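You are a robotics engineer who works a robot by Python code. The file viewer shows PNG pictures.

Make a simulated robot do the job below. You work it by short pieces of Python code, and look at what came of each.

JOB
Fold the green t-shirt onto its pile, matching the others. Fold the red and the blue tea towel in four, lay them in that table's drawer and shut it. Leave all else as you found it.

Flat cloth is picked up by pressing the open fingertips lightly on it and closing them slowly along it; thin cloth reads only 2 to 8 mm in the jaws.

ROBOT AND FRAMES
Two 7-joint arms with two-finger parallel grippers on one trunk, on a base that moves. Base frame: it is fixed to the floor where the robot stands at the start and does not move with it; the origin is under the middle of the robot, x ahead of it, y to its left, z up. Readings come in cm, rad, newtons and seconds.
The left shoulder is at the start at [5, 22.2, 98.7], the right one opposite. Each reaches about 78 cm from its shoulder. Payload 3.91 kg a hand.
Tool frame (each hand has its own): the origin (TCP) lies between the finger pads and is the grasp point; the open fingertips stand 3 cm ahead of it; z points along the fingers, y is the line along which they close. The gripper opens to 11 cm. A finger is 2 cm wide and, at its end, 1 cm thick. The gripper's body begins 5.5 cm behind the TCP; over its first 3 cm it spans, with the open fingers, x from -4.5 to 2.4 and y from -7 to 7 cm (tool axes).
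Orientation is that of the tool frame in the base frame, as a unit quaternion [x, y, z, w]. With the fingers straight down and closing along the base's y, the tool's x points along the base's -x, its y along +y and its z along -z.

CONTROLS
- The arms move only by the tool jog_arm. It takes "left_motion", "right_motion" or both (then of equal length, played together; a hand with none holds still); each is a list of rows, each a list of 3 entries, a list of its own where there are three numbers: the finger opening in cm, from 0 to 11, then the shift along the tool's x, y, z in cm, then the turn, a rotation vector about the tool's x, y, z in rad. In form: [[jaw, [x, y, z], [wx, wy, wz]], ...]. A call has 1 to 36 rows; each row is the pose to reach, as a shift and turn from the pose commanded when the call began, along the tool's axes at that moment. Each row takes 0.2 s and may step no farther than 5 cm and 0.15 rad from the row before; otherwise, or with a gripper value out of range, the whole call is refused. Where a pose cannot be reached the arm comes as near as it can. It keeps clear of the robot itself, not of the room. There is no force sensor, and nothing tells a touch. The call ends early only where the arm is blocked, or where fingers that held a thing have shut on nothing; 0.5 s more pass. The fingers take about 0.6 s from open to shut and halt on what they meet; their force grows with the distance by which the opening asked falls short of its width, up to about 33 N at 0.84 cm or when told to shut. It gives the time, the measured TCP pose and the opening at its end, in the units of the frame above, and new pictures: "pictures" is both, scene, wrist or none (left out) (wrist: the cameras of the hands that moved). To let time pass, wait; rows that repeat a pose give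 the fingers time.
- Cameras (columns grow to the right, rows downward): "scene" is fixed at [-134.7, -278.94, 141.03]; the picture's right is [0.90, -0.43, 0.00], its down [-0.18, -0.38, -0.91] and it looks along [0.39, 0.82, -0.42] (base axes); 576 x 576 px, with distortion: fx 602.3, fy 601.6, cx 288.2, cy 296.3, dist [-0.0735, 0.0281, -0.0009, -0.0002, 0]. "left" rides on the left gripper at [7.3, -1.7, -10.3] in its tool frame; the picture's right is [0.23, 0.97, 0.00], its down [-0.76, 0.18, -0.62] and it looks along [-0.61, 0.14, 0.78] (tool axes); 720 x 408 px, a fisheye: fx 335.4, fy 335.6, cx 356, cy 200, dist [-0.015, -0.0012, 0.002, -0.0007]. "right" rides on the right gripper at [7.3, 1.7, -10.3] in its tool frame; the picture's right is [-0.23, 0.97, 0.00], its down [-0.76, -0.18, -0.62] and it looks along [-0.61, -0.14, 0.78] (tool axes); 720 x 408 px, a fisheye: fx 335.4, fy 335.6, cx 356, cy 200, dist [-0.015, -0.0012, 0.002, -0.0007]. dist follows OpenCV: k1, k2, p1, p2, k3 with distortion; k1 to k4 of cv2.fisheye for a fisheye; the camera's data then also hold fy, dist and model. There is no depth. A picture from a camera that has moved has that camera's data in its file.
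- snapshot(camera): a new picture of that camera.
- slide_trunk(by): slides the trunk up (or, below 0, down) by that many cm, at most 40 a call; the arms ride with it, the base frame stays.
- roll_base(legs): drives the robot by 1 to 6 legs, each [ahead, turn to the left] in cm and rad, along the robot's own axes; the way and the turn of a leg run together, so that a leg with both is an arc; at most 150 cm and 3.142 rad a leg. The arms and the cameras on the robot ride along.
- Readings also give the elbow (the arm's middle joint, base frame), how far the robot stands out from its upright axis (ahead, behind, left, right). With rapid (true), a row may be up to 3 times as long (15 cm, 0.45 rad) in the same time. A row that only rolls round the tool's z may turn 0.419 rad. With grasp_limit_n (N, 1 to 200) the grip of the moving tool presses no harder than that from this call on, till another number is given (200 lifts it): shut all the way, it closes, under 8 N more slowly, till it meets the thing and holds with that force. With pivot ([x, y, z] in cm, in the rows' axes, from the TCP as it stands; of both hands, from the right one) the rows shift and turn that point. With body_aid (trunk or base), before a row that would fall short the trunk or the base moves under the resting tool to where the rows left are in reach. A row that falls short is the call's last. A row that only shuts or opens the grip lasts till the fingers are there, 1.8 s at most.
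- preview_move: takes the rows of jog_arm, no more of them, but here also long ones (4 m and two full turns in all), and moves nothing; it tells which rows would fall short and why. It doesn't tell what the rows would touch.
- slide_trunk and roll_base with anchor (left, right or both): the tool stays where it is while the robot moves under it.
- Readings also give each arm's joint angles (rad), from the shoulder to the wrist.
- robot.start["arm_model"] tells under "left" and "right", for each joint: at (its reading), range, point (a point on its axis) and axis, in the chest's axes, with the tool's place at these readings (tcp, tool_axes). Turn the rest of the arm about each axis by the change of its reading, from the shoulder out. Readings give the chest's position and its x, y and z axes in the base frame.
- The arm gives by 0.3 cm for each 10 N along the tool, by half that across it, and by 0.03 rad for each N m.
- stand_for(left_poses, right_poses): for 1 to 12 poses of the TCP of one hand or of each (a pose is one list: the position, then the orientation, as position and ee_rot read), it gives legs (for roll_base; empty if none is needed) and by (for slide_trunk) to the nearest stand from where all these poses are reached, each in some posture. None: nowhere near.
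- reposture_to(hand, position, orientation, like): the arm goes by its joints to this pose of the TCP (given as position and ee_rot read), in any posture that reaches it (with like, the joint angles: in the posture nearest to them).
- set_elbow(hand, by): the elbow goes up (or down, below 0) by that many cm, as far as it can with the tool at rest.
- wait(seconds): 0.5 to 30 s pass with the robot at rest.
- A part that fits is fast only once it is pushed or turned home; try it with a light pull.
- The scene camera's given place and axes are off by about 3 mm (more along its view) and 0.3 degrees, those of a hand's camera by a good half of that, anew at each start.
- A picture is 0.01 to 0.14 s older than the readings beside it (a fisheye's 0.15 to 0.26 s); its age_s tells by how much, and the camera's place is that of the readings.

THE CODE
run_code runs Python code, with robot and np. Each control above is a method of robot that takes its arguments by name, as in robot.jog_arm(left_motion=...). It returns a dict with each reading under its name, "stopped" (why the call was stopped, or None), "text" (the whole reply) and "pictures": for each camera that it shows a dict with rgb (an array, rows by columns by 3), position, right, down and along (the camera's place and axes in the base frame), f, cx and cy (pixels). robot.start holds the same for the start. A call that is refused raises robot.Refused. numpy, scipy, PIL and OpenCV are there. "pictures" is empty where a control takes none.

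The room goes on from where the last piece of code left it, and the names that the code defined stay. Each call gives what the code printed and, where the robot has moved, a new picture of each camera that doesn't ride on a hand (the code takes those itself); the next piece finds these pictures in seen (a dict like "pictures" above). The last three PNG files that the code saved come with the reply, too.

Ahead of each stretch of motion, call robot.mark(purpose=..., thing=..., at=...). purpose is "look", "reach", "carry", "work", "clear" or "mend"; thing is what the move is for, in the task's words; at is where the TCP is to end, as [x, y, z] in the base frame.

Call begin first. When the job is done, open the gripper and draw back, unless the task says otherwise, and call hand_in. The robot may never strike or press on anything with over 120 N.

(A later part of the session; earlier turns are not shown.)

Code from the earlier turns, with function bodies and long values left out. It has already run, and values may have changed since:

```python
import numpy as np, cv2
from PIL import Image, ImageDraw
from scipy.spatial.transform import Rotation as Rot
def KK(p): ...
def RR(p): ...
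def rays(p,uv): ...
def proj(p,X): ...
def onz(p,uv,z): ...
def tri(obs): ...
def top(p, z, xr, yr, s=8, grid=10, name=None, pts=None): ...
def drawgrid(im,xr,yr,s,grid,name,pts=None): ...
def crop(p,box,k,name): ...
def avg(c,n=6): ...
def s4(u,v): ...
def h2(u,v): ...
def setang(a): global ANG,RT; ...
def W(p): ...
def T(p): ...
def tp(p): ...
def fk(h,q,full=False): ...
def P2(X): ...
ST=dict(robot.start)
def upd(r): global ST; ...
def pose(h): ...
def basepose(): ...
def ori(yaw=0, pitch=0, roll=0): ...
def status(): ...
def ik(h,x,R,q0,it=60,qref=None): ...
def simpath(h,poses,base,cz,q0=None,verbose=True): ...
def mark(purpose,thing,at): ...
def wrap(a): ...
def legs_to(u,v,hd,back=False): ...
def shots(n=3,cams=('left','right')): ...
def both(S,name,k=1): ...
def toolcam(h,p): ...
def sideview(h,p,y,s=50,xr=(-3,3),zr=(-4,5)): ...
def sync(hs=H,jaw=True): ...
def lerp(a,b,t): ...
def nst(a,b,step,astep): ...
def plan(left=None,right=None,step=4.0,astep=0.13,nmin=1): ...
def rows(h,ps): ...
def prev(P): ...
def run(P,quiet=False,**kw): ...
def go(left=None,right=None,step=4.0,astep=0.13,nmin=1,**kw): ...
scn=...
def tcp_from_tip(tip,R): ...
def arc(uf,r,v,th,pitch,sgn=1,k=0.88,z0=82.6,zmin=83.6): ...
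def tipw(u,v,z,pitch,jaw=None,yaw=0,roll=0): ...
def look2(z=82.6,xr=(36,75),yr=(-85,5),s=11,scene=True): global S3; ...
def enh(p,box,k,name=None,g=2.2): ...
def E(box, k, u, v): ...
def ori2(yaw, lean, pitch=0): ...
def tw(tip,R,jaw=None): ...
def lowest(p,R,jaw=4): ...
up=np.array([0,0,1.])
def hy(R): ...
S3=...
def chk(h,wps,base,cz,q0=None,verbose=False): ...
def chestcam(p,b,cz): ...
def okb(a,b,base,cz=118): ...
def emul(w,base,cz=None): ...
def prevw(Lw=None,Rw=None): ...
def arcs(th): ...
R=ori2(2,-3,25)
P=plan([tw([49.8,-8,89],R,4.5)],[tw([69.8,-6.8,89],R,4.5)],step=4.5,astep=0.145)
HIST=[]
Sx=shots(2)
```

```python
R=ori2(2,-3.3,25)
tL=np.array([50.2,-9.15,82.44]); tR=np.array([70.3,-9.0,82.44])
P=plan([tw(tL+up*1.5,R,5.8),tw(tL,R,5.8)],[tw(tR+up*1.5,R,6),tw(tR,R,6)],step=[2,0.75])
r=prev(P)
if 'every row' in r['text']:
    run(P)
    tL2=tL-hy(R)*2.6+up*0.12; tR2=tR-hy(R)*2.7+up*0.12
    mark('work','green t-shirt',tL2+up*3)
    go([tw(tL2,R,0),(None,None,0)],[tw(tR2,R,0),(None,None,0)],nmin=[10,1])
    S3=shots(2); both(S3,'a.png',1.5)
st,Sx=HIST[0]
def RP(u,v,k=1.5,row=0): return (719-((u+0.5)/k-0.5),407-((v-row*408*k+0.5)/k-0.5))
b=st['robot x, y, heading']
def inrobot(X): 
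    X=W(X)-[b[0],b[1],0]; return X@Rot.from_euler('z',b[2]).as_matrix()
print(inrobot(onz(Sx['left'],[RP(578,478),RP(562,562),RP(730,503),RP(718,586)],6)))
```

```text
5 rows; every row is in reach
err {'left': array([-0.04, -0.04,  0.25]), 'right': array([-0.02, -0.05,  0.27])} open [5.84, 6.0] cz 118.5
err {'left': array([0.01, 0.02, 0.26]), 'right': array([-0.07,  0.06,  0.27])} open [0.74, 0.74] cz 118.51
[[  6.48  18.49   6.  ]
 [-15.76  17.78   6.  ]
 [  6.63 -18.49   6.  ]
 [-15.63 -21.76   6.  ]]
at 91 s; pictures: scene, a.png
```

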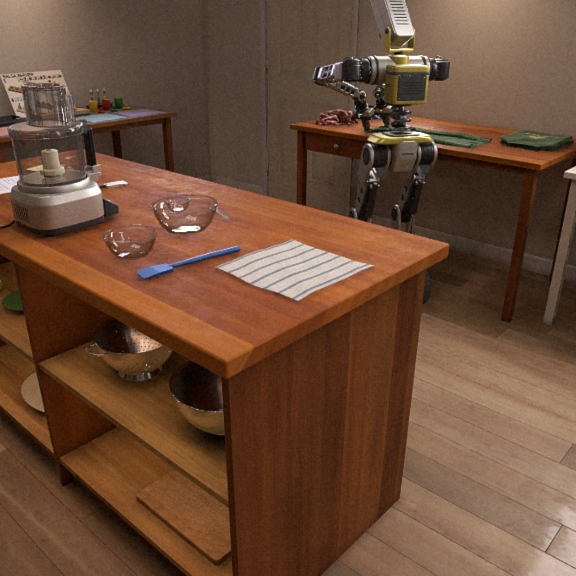

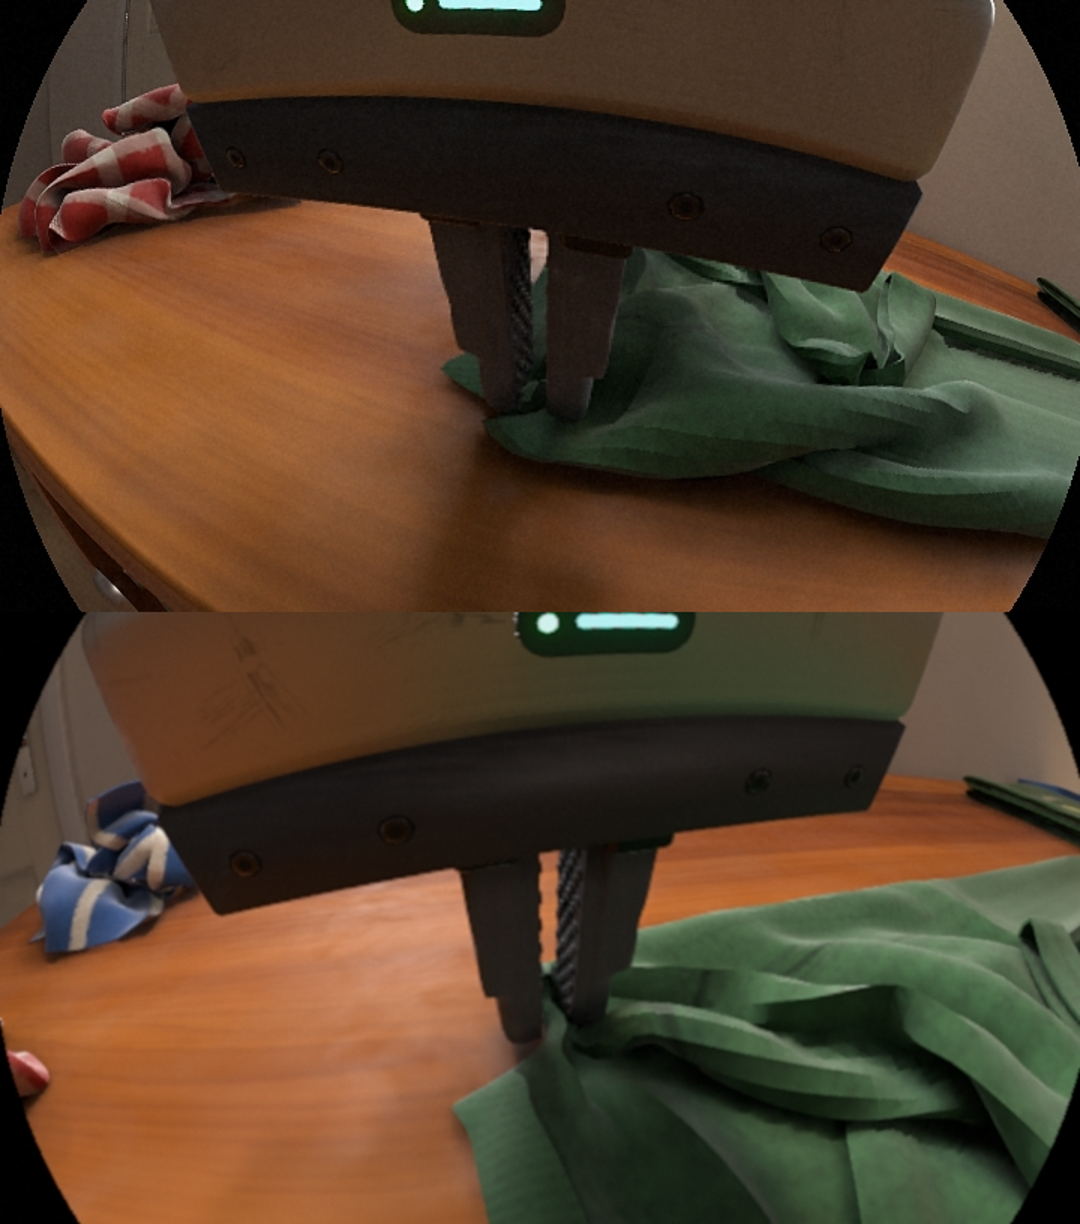

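```python
def half(x,h,pt,lean=0):
    f=(x+29.3)/58.6; R=ori2(2,lean,pt)
    return tw([50.3+2.0*f,-41.4-x*29.7/29.3,82.6+h],R),tw([70.4+2.0*f,-40.7-x*29/29.3,82.6+h],R)
A=[half(-27,4.5,25,-3),half(-18.5,13,23,-2),half(-10,21,21),half(-3,27,19),half(2,28.3,17),half(6.5,26.3,15)]
P=plan([a[0] for a in A],[a[1] for a in A],step=2.6)
r=prev(P)
if 'every row' in r['text']:
    mark('work','green t-shirt',A[-1][0][0])
    run(P); status(); S3=shots(2); both(S3,'a.png',1.5); scn()
```

```text
21 rows; left hand would fall short: row 20, 21 (row 20: the arm would meet the robot's body; short by 2.7 cm and 0.017 rad; no clear posture reaches the last pose from here; with body_aid the robot looks for a place from which the rows are in reach)
at 91 s; pictures: scene
```

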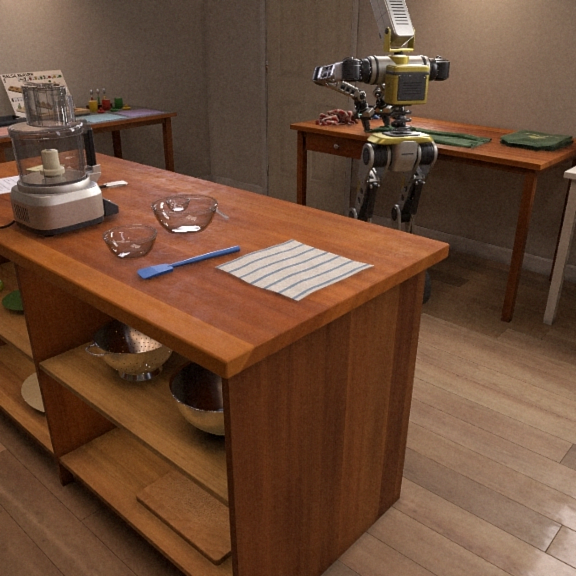

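```python
A=[half(-27,4.5,25,-3),half(-18.5,13,23,-2),half(-10,21,20),half(-4,26.5,17),half(0,28.3,15)]
P=plan([a[0] for a in A],[a[1] for a in A],step=2.6)
r=prev(P)
if 'every row' in r['text']:
    mark('work','green t-shirt',A[-1][0][0])
    run(P); status(); S3=shots(2); both(S3,'a.png',1.5); scn()
    b=basepose()
    for hd in(10,5,0,-5):
        B=[half(0,28.3,15),half(6.5,26.3,13),half(12,21.5,11),half(18,15,9)]
        print(hd,[okb(x,y,(b[0],b[1],hd)) for x,y in B])
```

```text
18 rows; every row is in reach
err {'left': array([-0.09, -0.03, -0.03]), 'right': array([-0.09, -0.02,  0.02])} open [0.32, 0.71] cz 118.45
t 94.8 base [ 18.02 -50.1   57.03] chest z 118.45 stopped None
left [ 50.46 -41.45 113.67] z-axis [ 0.26  0.01 -0.97] y-axis [-0.03  1.    0.  ] open 0.32 q [ 2.05 -0.36 -1.43  1.48  1.81 -1.41  0.93] elb [ 25.73 -20.72 131.2 ]
right [ 70.56 -40.74 113.72] z-axis [ 0.26  0.01 -0.97] y-axis [-0.03  1.    0.  ] open 0.71 q [ 2.47  1.35 -2.08  2.04 -1.51  1.83 -1.56] elb [ 66.89 -68.73 124.4 ]
10 [np.True_, np.True_, np.True_, np.True_]
5 [np.True_, np.True_, np.True_, np.True_]
0 [np.True_, np.True_, np.True_, np.True_]
-5 [np.True_, np.True_, np.True_, np.True_]
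at 98 s; pictures: scene, a.png, s.png
```

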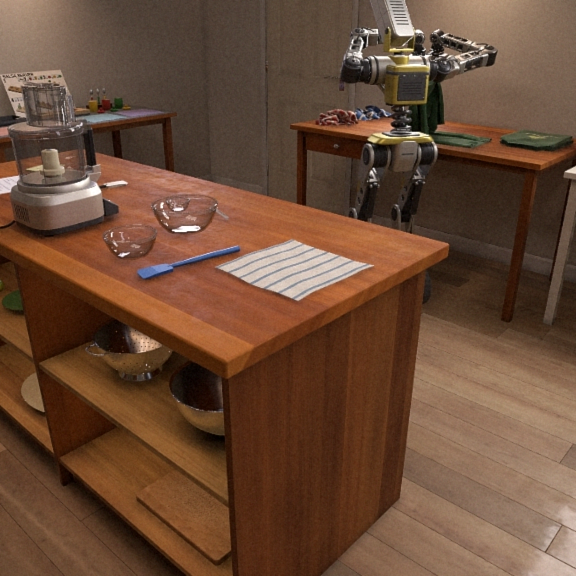

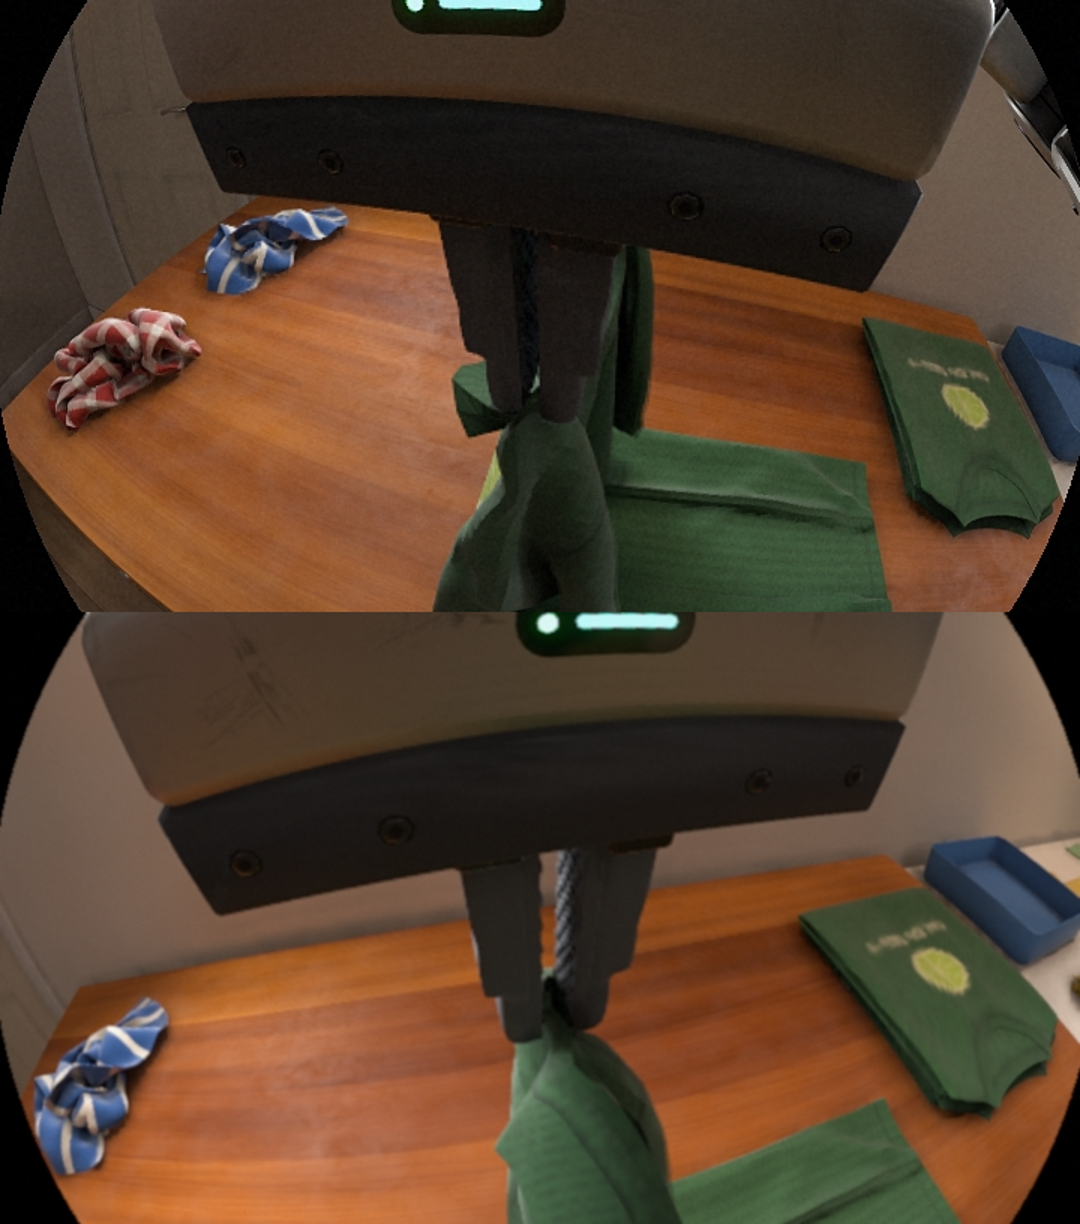

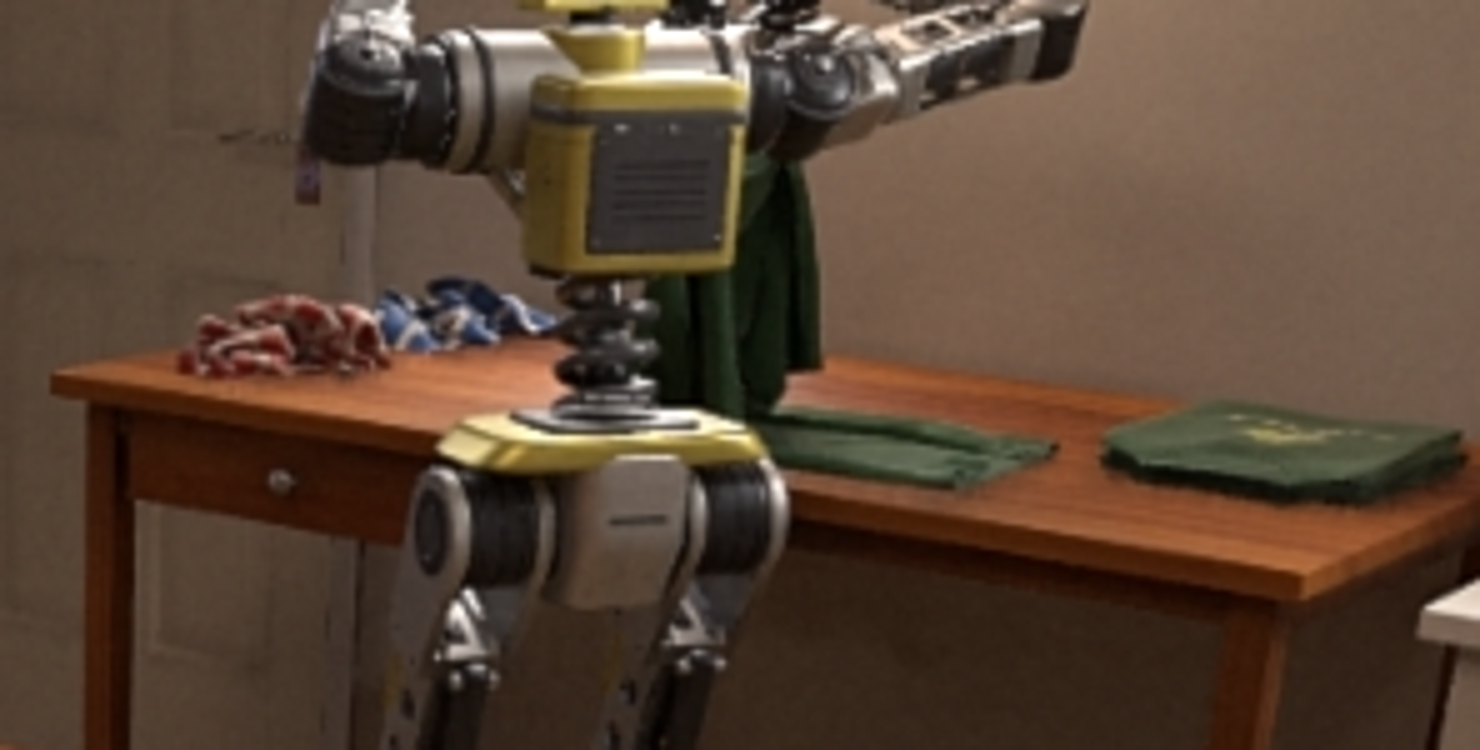

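```python
upd(robot.roll_base(legs=[[0,float(np.radians(-59))]],anchor='both')); status(); sync(jaw=False)
S3=shots(4); both(S3,'a.png',1.5); sN=scn(box=(370,40,530,170),k=8); HIST.append((dict(ST),S3))
```

```text
t 106.8 base [ 18.19 -50.58  -1.87] chest z 118.46 stopped None
left [ 50.46 -41.45 113.67] z-axis [ 0.26  0.01 -0.97] y-axis [-0.04  1.   -0.  ] open 0.32 q [ 2.15  0.64 -1.59  2.25  1.87 -1.56  1.67] elb [ 45.47 -12.77 132.  ]
right [ 70.6  -40.78 113.69] z-axis [ 0.26  0.01 -0.97] y-axis [-0.04  1.    0.  ] open 0.71 q [ 1.99 -0.25 -1.78  0.83 -1.28  1.47 -2.16] elb [ 48.97 -64.44 129.6 ]
at 107 s; pictures: scene, a.png, s.png
```

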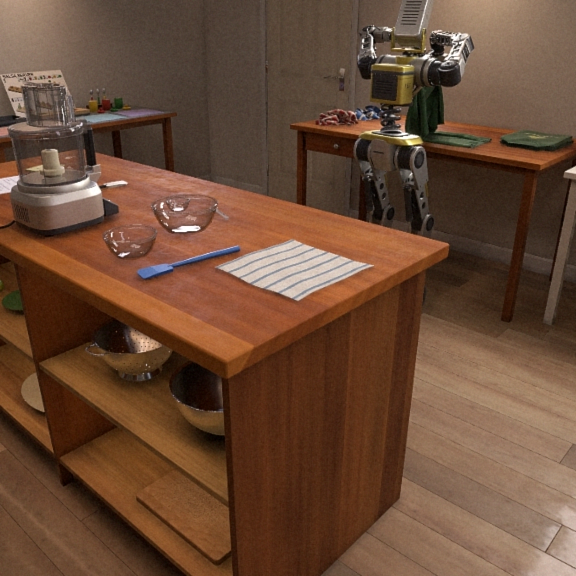

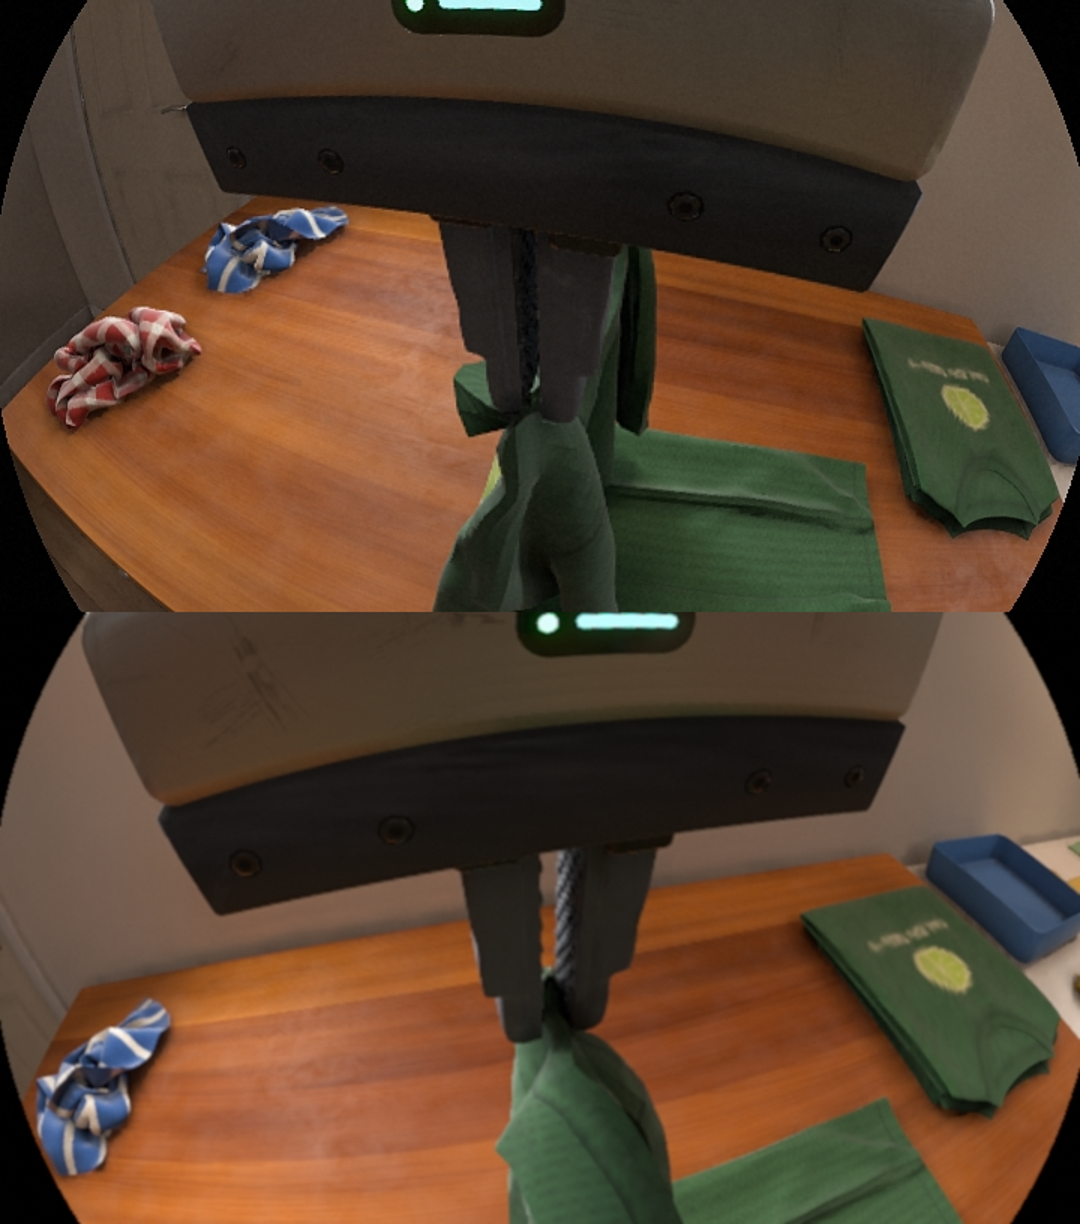

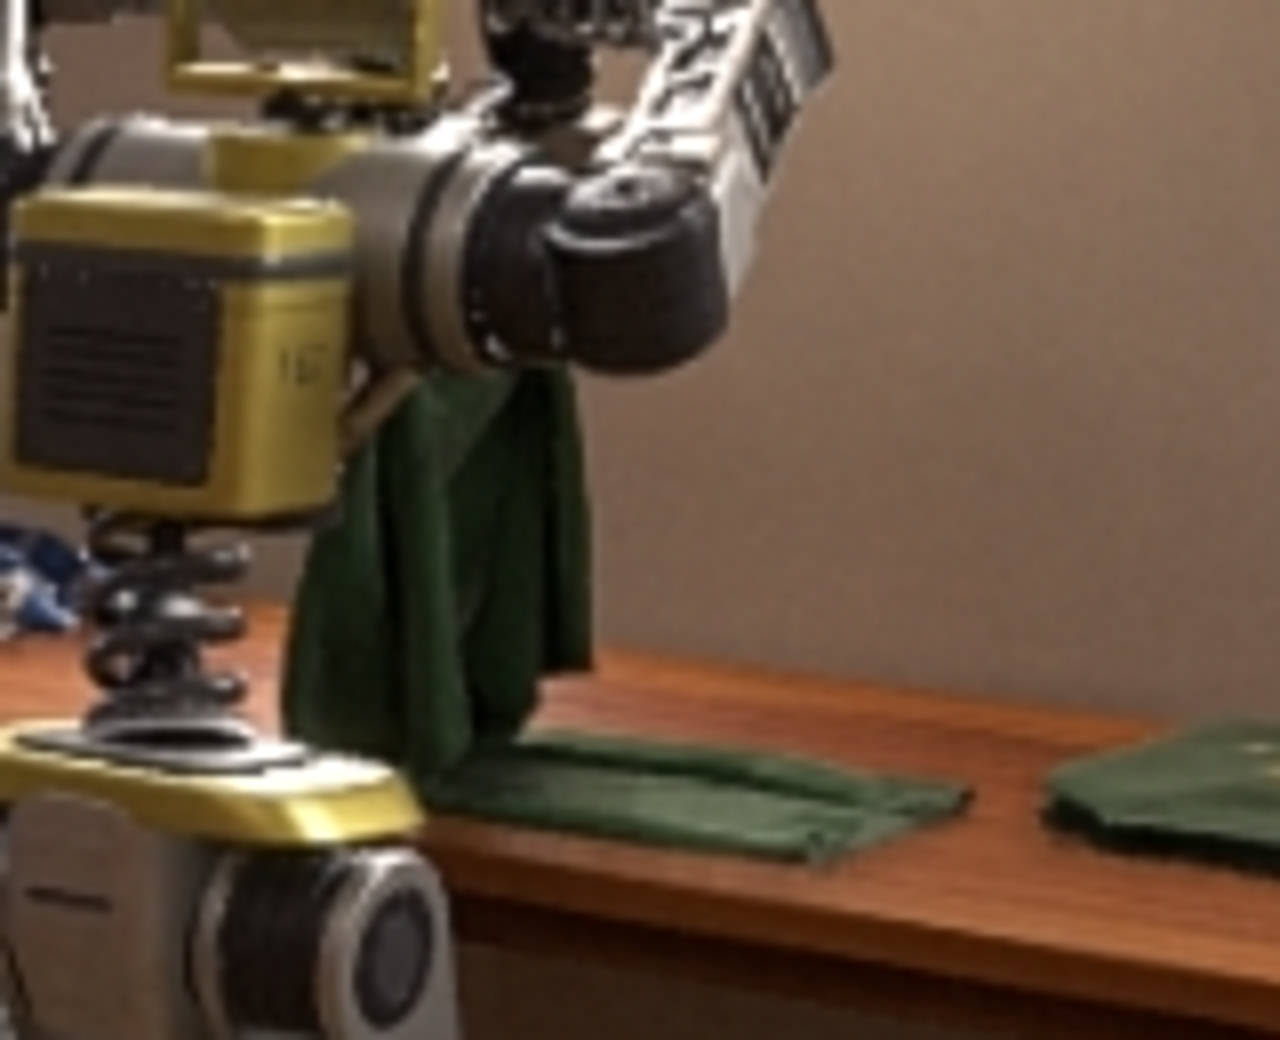

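```python
scT=tp(sN)
# scene offset from known table corners
for X,uv in (([40.3,-112.5,82],(280+1302/5-.4,50+577/5-.4)),([40.3,37,82],(280+52/5-.4,50+374/5-.4))):
    print(proj(scT,X),uv)
def sc8(u,v): return (370+u/8-.44,40+v/8-.44)
print(tri([(S3['left'],RP(640,430)),(scT,sc8(590,668))]))
top(S3['left'],82.6,(50,110),(-112,-35),12,grid=5,name='b.png')
B=[half(6.5,26.3,13),half(12,21.5,11),half(18,15,9),half(24,8,7),half(28,3.5,5)]
P=plan([a[0] for a in B],[a[1] for a in B],step=2.6)
r=prev(P)
```

```text
[[542.9  166.48]] (540.0, 165.0)
[[293.01 127.36]] (290.0, 124.39999999999999)
(array([ 68.63, -46.09,  90.38]), [0.11, 0.11])
17 rows; every row is in reach
at 107 s; pictures: scene, b.png
```

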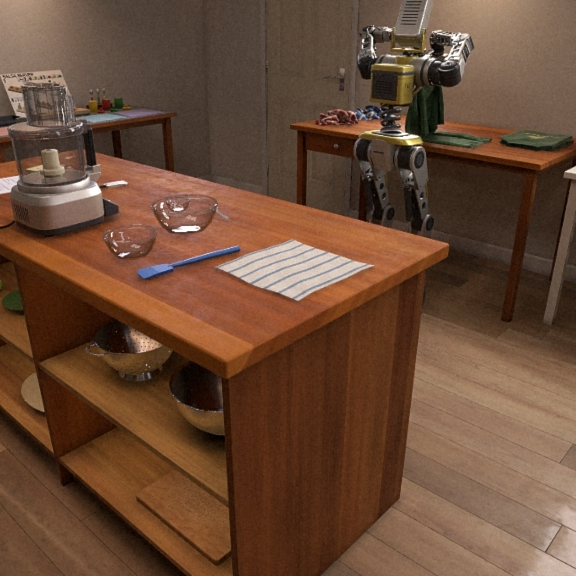

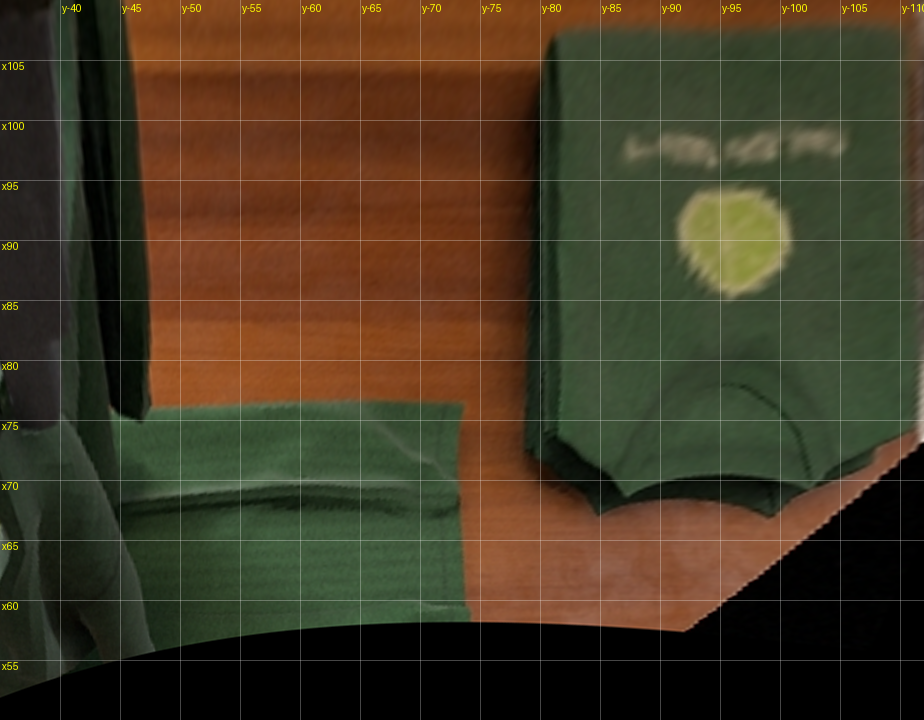

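```python
mark('work','green t-shirt',B[-1][0][0])
run(P); status(); look2(z=83.2,xr=(40,84),yr=(-85,-30),s=13); HIST.append((dict(ST),S3))
```

```text
err {'left': array([-0.04, -0.04, -0.05]), 'right': array([-0.04, -0.04, -0.06])} open [0.35, 0.71] cz 118.2
t 110.8 base [ 18.19 -50.58  -1.87] chest z 118.2 stopped None
left [ 51.96 -69.83  88.94] z-axis [ 0.09  0.   -1.  ] y-axis [-0.03  1.   -0.  ] open 0.35 q [ 1.53 -0.39 -1.9   1.22  1.55 -1.27  1.7 ] elb [ 50.22 -42.34 116.4 ]
right [ 72.07 -68.46  88.93] z-axis [ 0.09  0.   -1.  ] y-axis [-0.04  1.    0.  ] open 0.71 q [ 1.62  0.47 -2.02  1.29 -1.47  1.1  -2.4 ] elb [ 49.6  -85.38 118.7 ]
at 118 s; pictures: scene, a.png, b.png, s.png
```

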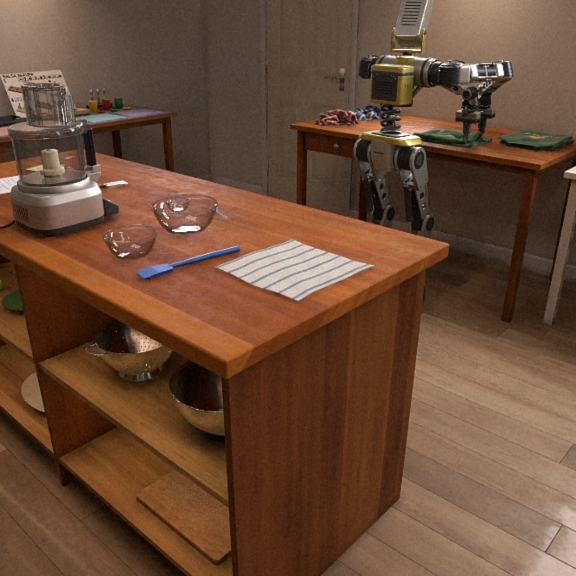

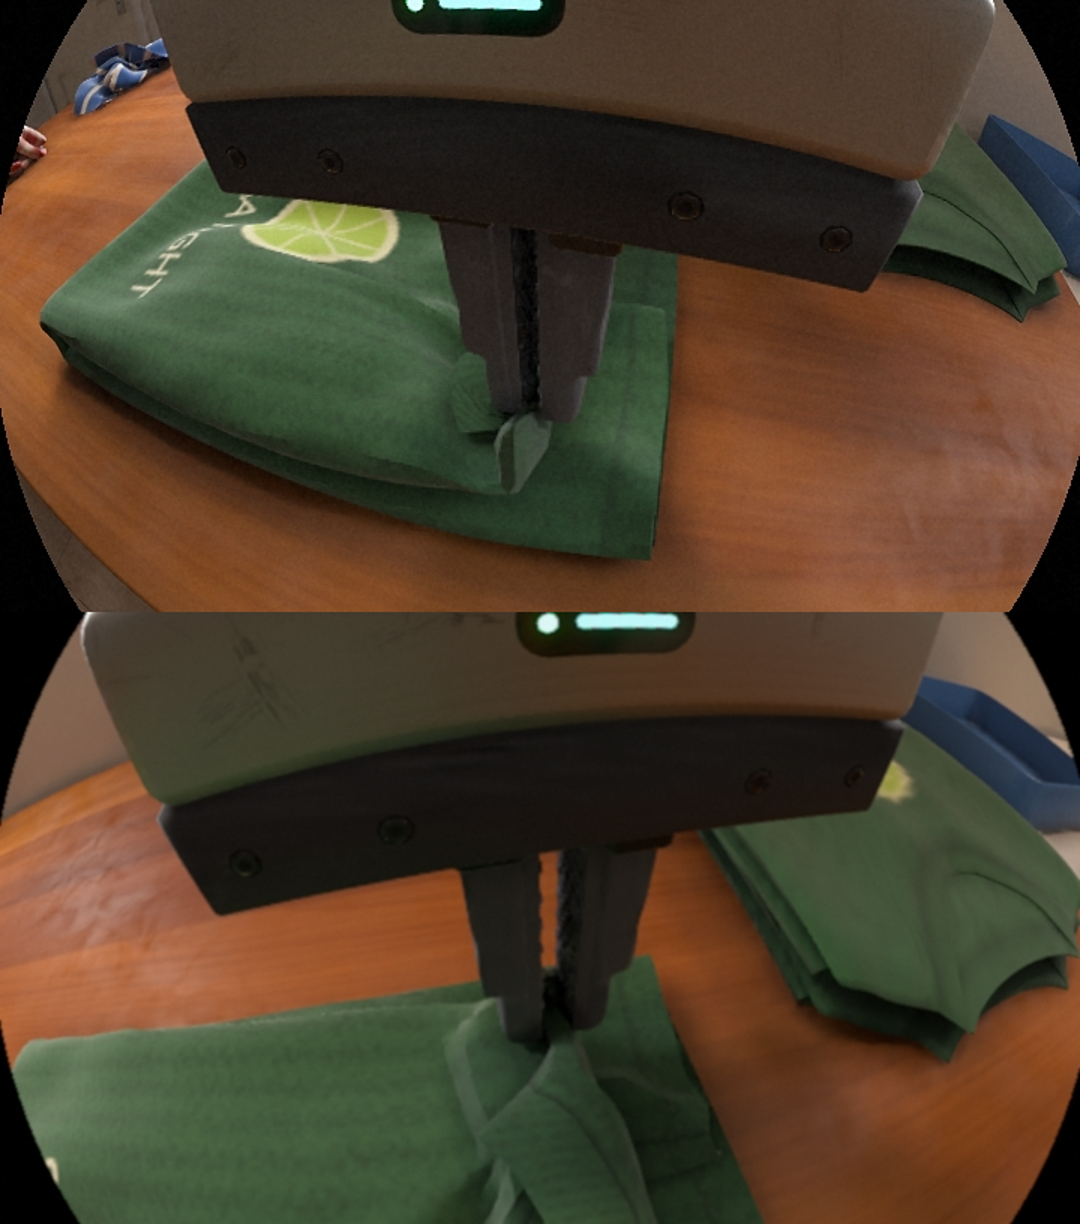

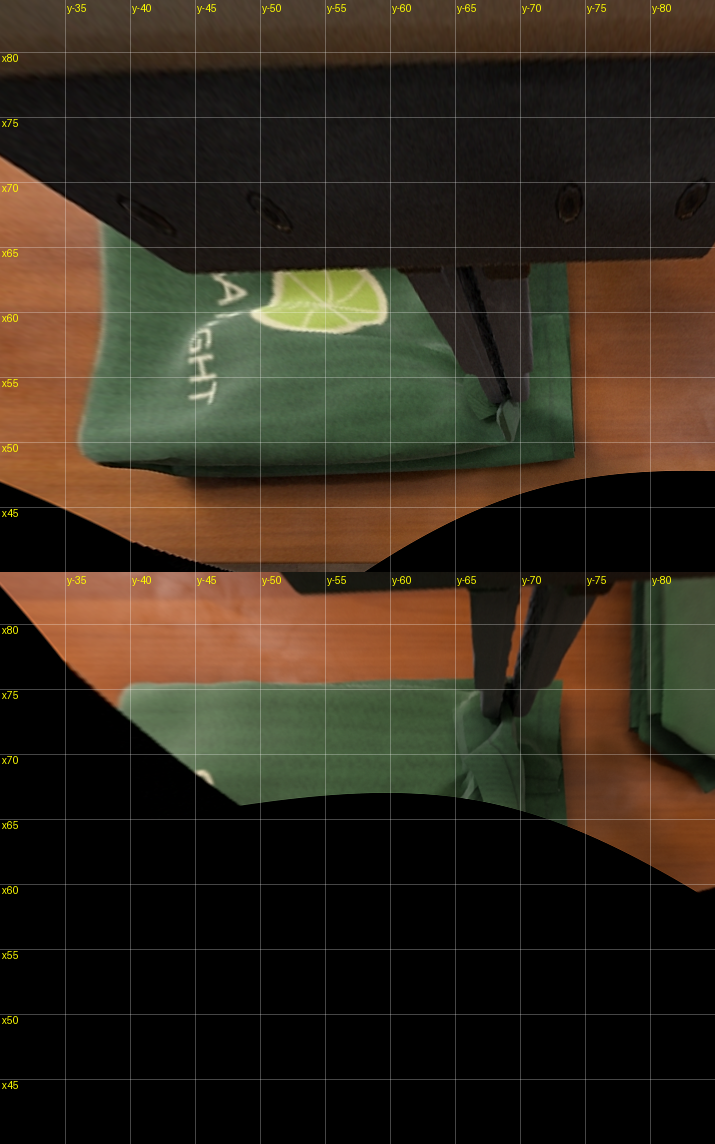

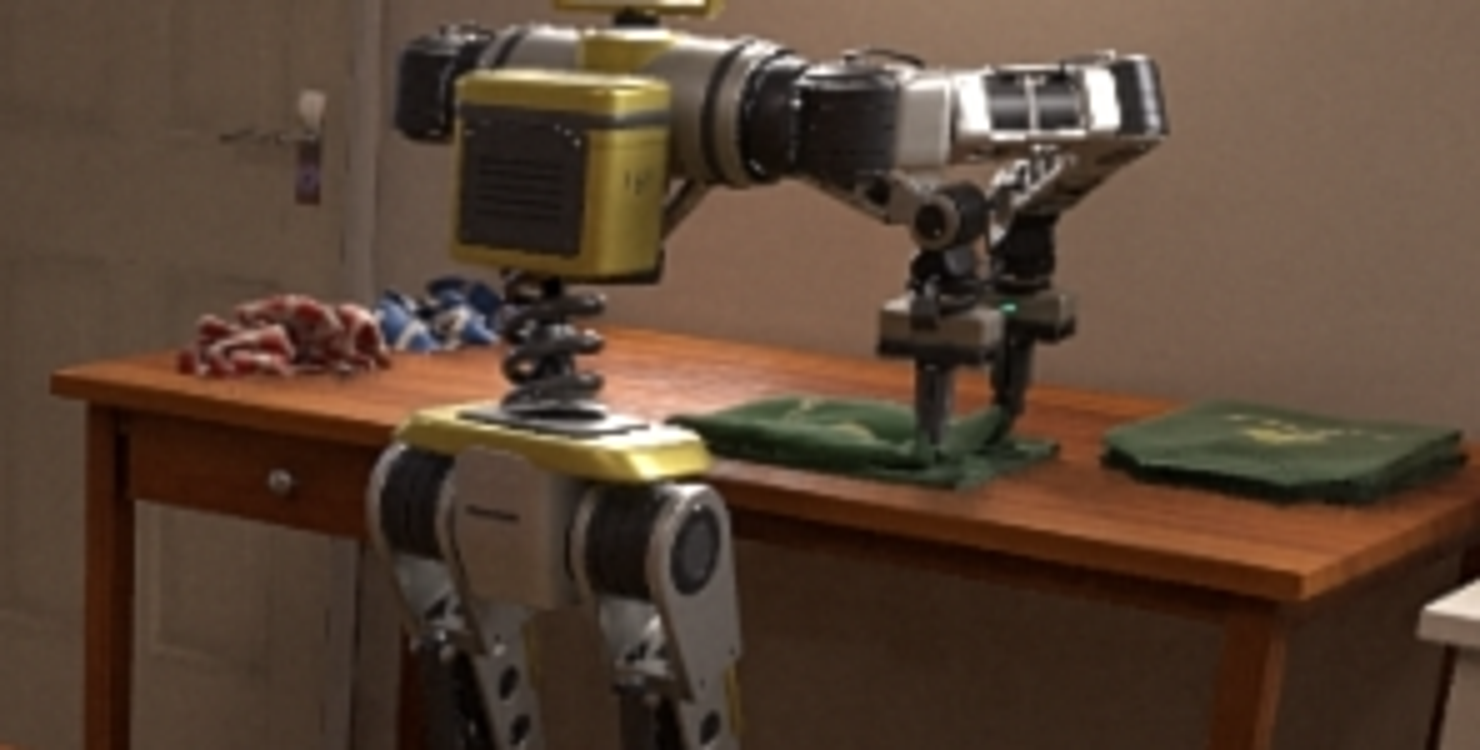

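```python
mark('work','green t-shirt',[52.3,-73,86])
upd(robot.roll_base(legs=[[0,float(np.radians(-15))]],anchor='both')); sync(jaw=False); print(basepose(),ST['stopped'])
R=ori2(2,5.3,4)
tL=np.array([52.3,-72.5,82.2]); tR=np.array([72.6,-71.7,82.2])
Lw=[tw([52.3,-73.3,84.3],R),tw([52.3,-72.5,84.1],R,5.5),tw(tL,R,5.5)]
Rw=[tw([72.5,-71.5,84.3],R),tw([72.6,-71.7,84.1],R,5.5),tw(tR,R,5.5)]
P=plan(Lw,Rw,step=[1.2,1,0.7],nmin=[1,4,1])
r=prev(P)
if 'every row' in r['text']:
    run(P); status(); S3=shots(2); both(S3,'a.png',1.5)
```

```text
[ 18.18 -50.24 -16.31] None
11 rows; every row is in reach
err {'left': array([-0.01, -0.03,  0.69]), 'right': array([-0.03, -0.01,  0.63])} open [5.47, 5.52] cz 118.31
t 125.6 base [ 18.18 -50.24 -16.31] chest z 118.31 stopped None
left [ 52.09 -72.81  85.77] z-axis [ 0.07  0.1  -0.99] y-axis [-0.04  0.99  0.09] open 5.47 q [ 1.47 -0.27 -1.95  1.16  1.57 -1.32  1.78] elb [ 53.29 -47.73 114.6 ]
right [ 72.38 -71.99  85.71] z-axis [ 0.07  0.09 -0.99] y-axis [-0.04  1.    0.09] open 5.52 q [ 1.43  0.07 -1.9   0.73 -1.34  1.15 -2.83] elb [ 44.95 -81.72 113.5 ]
at 126 s; pictures: scene, a.png
```

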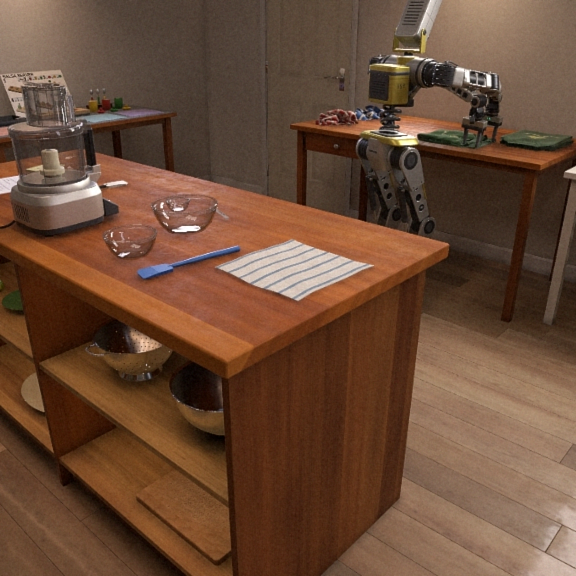

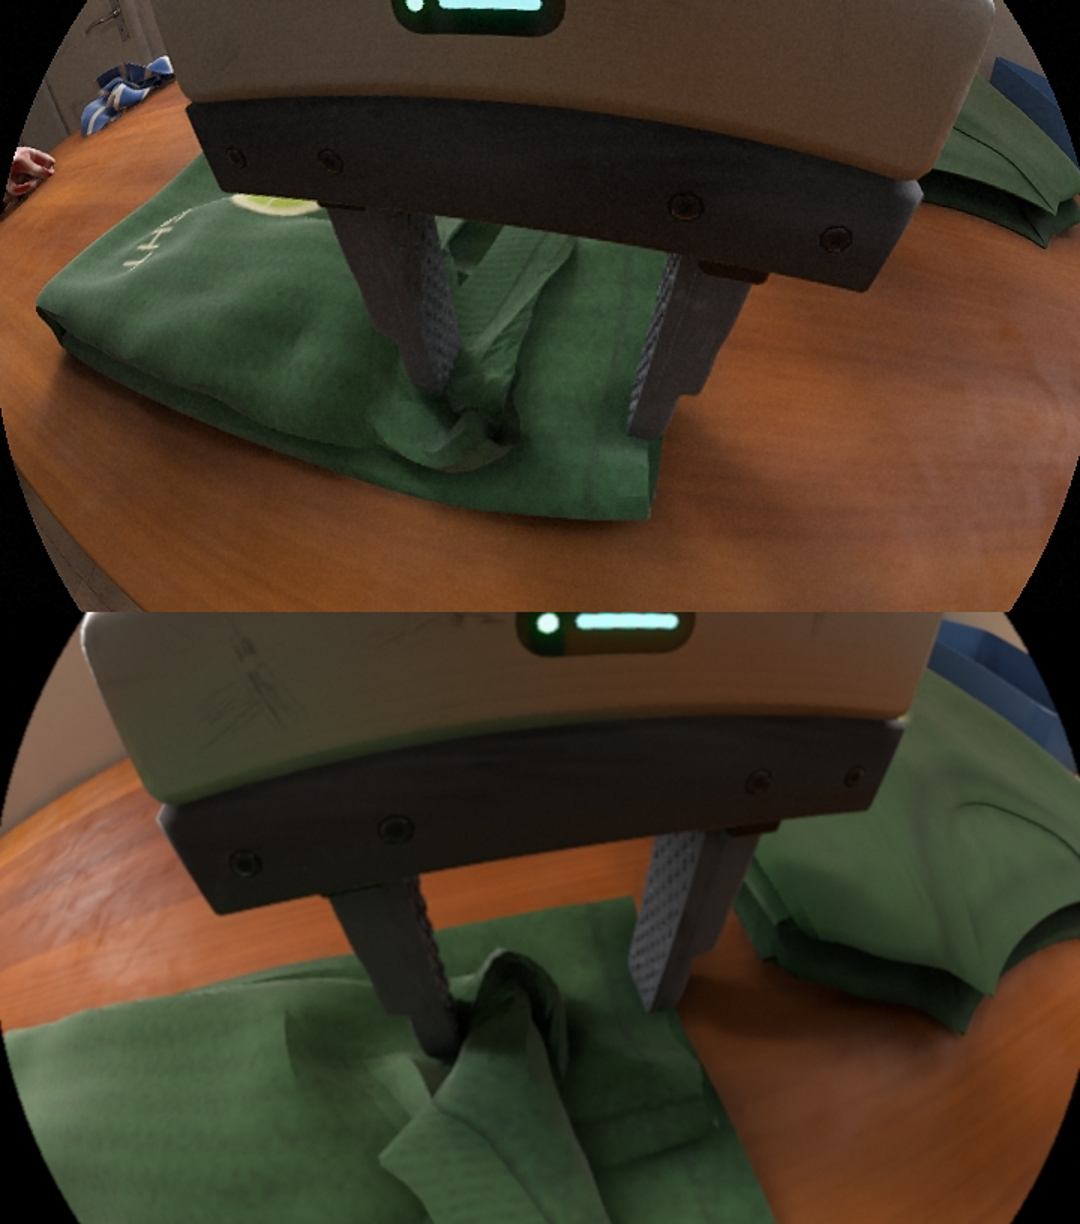

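```python
status()
S3=shots(6); HIST.append((dict(ST),S3))
a=np.array(top(S3['left'],82.45,(44,66),(-82,-60),28,grid=2,name='b.png'))
b=np.array(top(S3['right'],82.45,(62,84),(-82,-60),28,grid=2,name='b.png'))
Image.fromarray(np.hstack([a,b])).save('b.png')
enh(S3['left'],(200,130,500,370),4,'a.png',g=1.8)
top(S3['left'],84.3,(44,70),(-82,-35),20,grid=5,name='c.png')
```

```text
t 125.6 base [ 18.18 -50.24 -16.31] chest z 118.31 stopped None
left [ 52.09 -72.81  85.77] z-axis [ 0.07  0.1  -0.99] y-axis [-0.04  0.99  0.09] open 5.47 q [ 1.47 -0.27 -1.95  1.16  1.57 -1.32  1.78] elb [ 53.29 -47.73 114.6 ]
right [ 72.38 -71.99  85.71] z-axis [ 0.07  0.09 -0.99] y-axis [-0.04  1.    0.09] open 5.52 q [ 1.43  0.07 -1.9   0.73 -1.34  1.15 -2.83] elb [ 44.95 -81.72 113.5 ]
at 126 s; pictures: b.png, a.png, c.png
```

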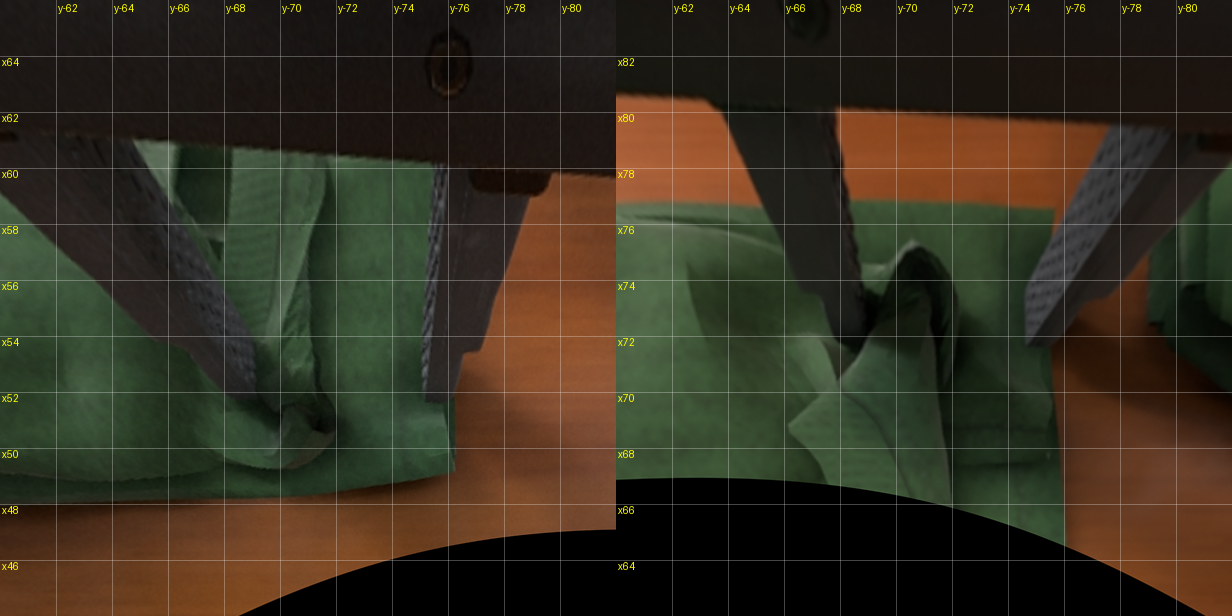

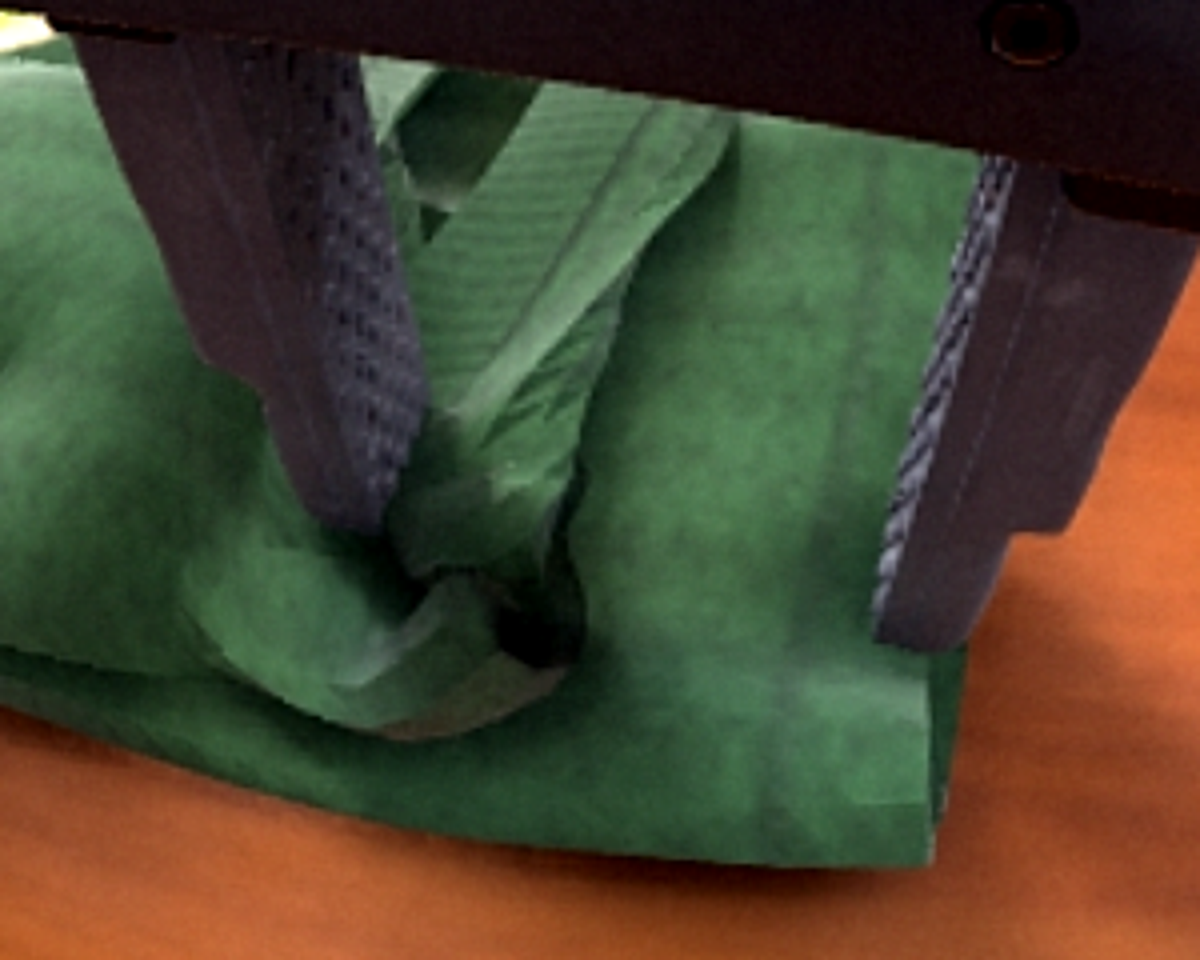

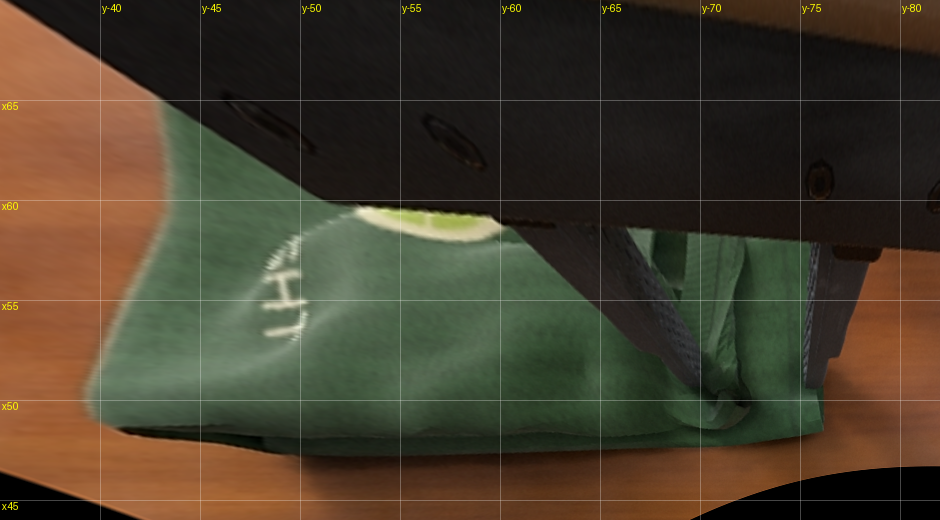

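```python
def innertip(h,side):
    p,R=pose(h); return p+R@np.array([0,side*ST[h+'_opening']/2,2.9])
def atinner(pI,R,jaw,side,cmdjaw=None): return (pI-R@np.array([0,side*jaw/2,2.9]),R,jaw if cmdjaw is None else cmdjaw)
IL=innertip('left',1)-up*0.3; IR=innertip('right',1)-up*0.3; print(IL,IR)
Lw=[atinner(IL,ori2(2,3.5,4),7.8,1),atinner(IL,ori2(2,6.3,4),7.8,1)]
Rw=[atinner(IR,ori2(2,3.5,4),7.9,1),atinner(IR,ori2(2,6.0,4),7.9,1)]
P=plan(Lw,Rw,nmin=[3,1]); r=prev(P)
if 'every row' in r['text']:
    mark('work','green t-shirt',[52.3,-70.5,86])
    run(P)
    Lw=[atinner(IL,ori2(2,9,4),5,1),atinner(IL,ori2(2,9,4),1.0,1,0),(None,None,0)]
    Rw=[atinner(IR,ori2(2,8.5,4),5,1),atinner(IR,ori2(2,8.5,4),1.0,1,0),(None,None,0)]
    P=plan(Lw,Rw,nmin=[5,8,1]); r=prev(P)
    if 'every row' in r['text']:
        run(P); status(); S3=shots(2); both(S3,'a.png',1.5)
```

```text
[ 52.18 -69.81  82.84] [ 72.48 -68.98  82.77]
4 rows; every row is in reach
err {'left': array([0.  , 0.16, 0.32]), 'right': array([0.04, 0.24, 0.62])} open [7.82, 7.89] cz 118.27
14 rows; every row is in reach
err {'left': array([ 0.01, -0.13,  0.4 ]), 'right': array([-0.01, -0.09,  0.4 ])} open [0.97, 0.99] cz 118.29
t 131.4 base [ 18.18 -50.24 -16.31] chest z 118.29 stopped None
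left [ 52.02 -70.89  86.02] z-axis [ 0.07  0.15 -0.99] y-axis [-0.04  0.99  0.15] open 0.97 q [ 1.49 -0.25 -1.97  1.22  1.59 -1.36  1.8 ] elb [ 53.88 -47.1  115.3 ]
right [ 72.29 -70.    85.95] z-axis [ 0.07  0.15 -0.99] y-axis [-0.03  0.99  0.14] open 0.99 q [ 1.42  0.07 -1.87  0.75 -1.32  1.14 -2.82] elb [ 45.02 -81.54 113.4 ]
at 134 s; pictures: scene, a.png
```

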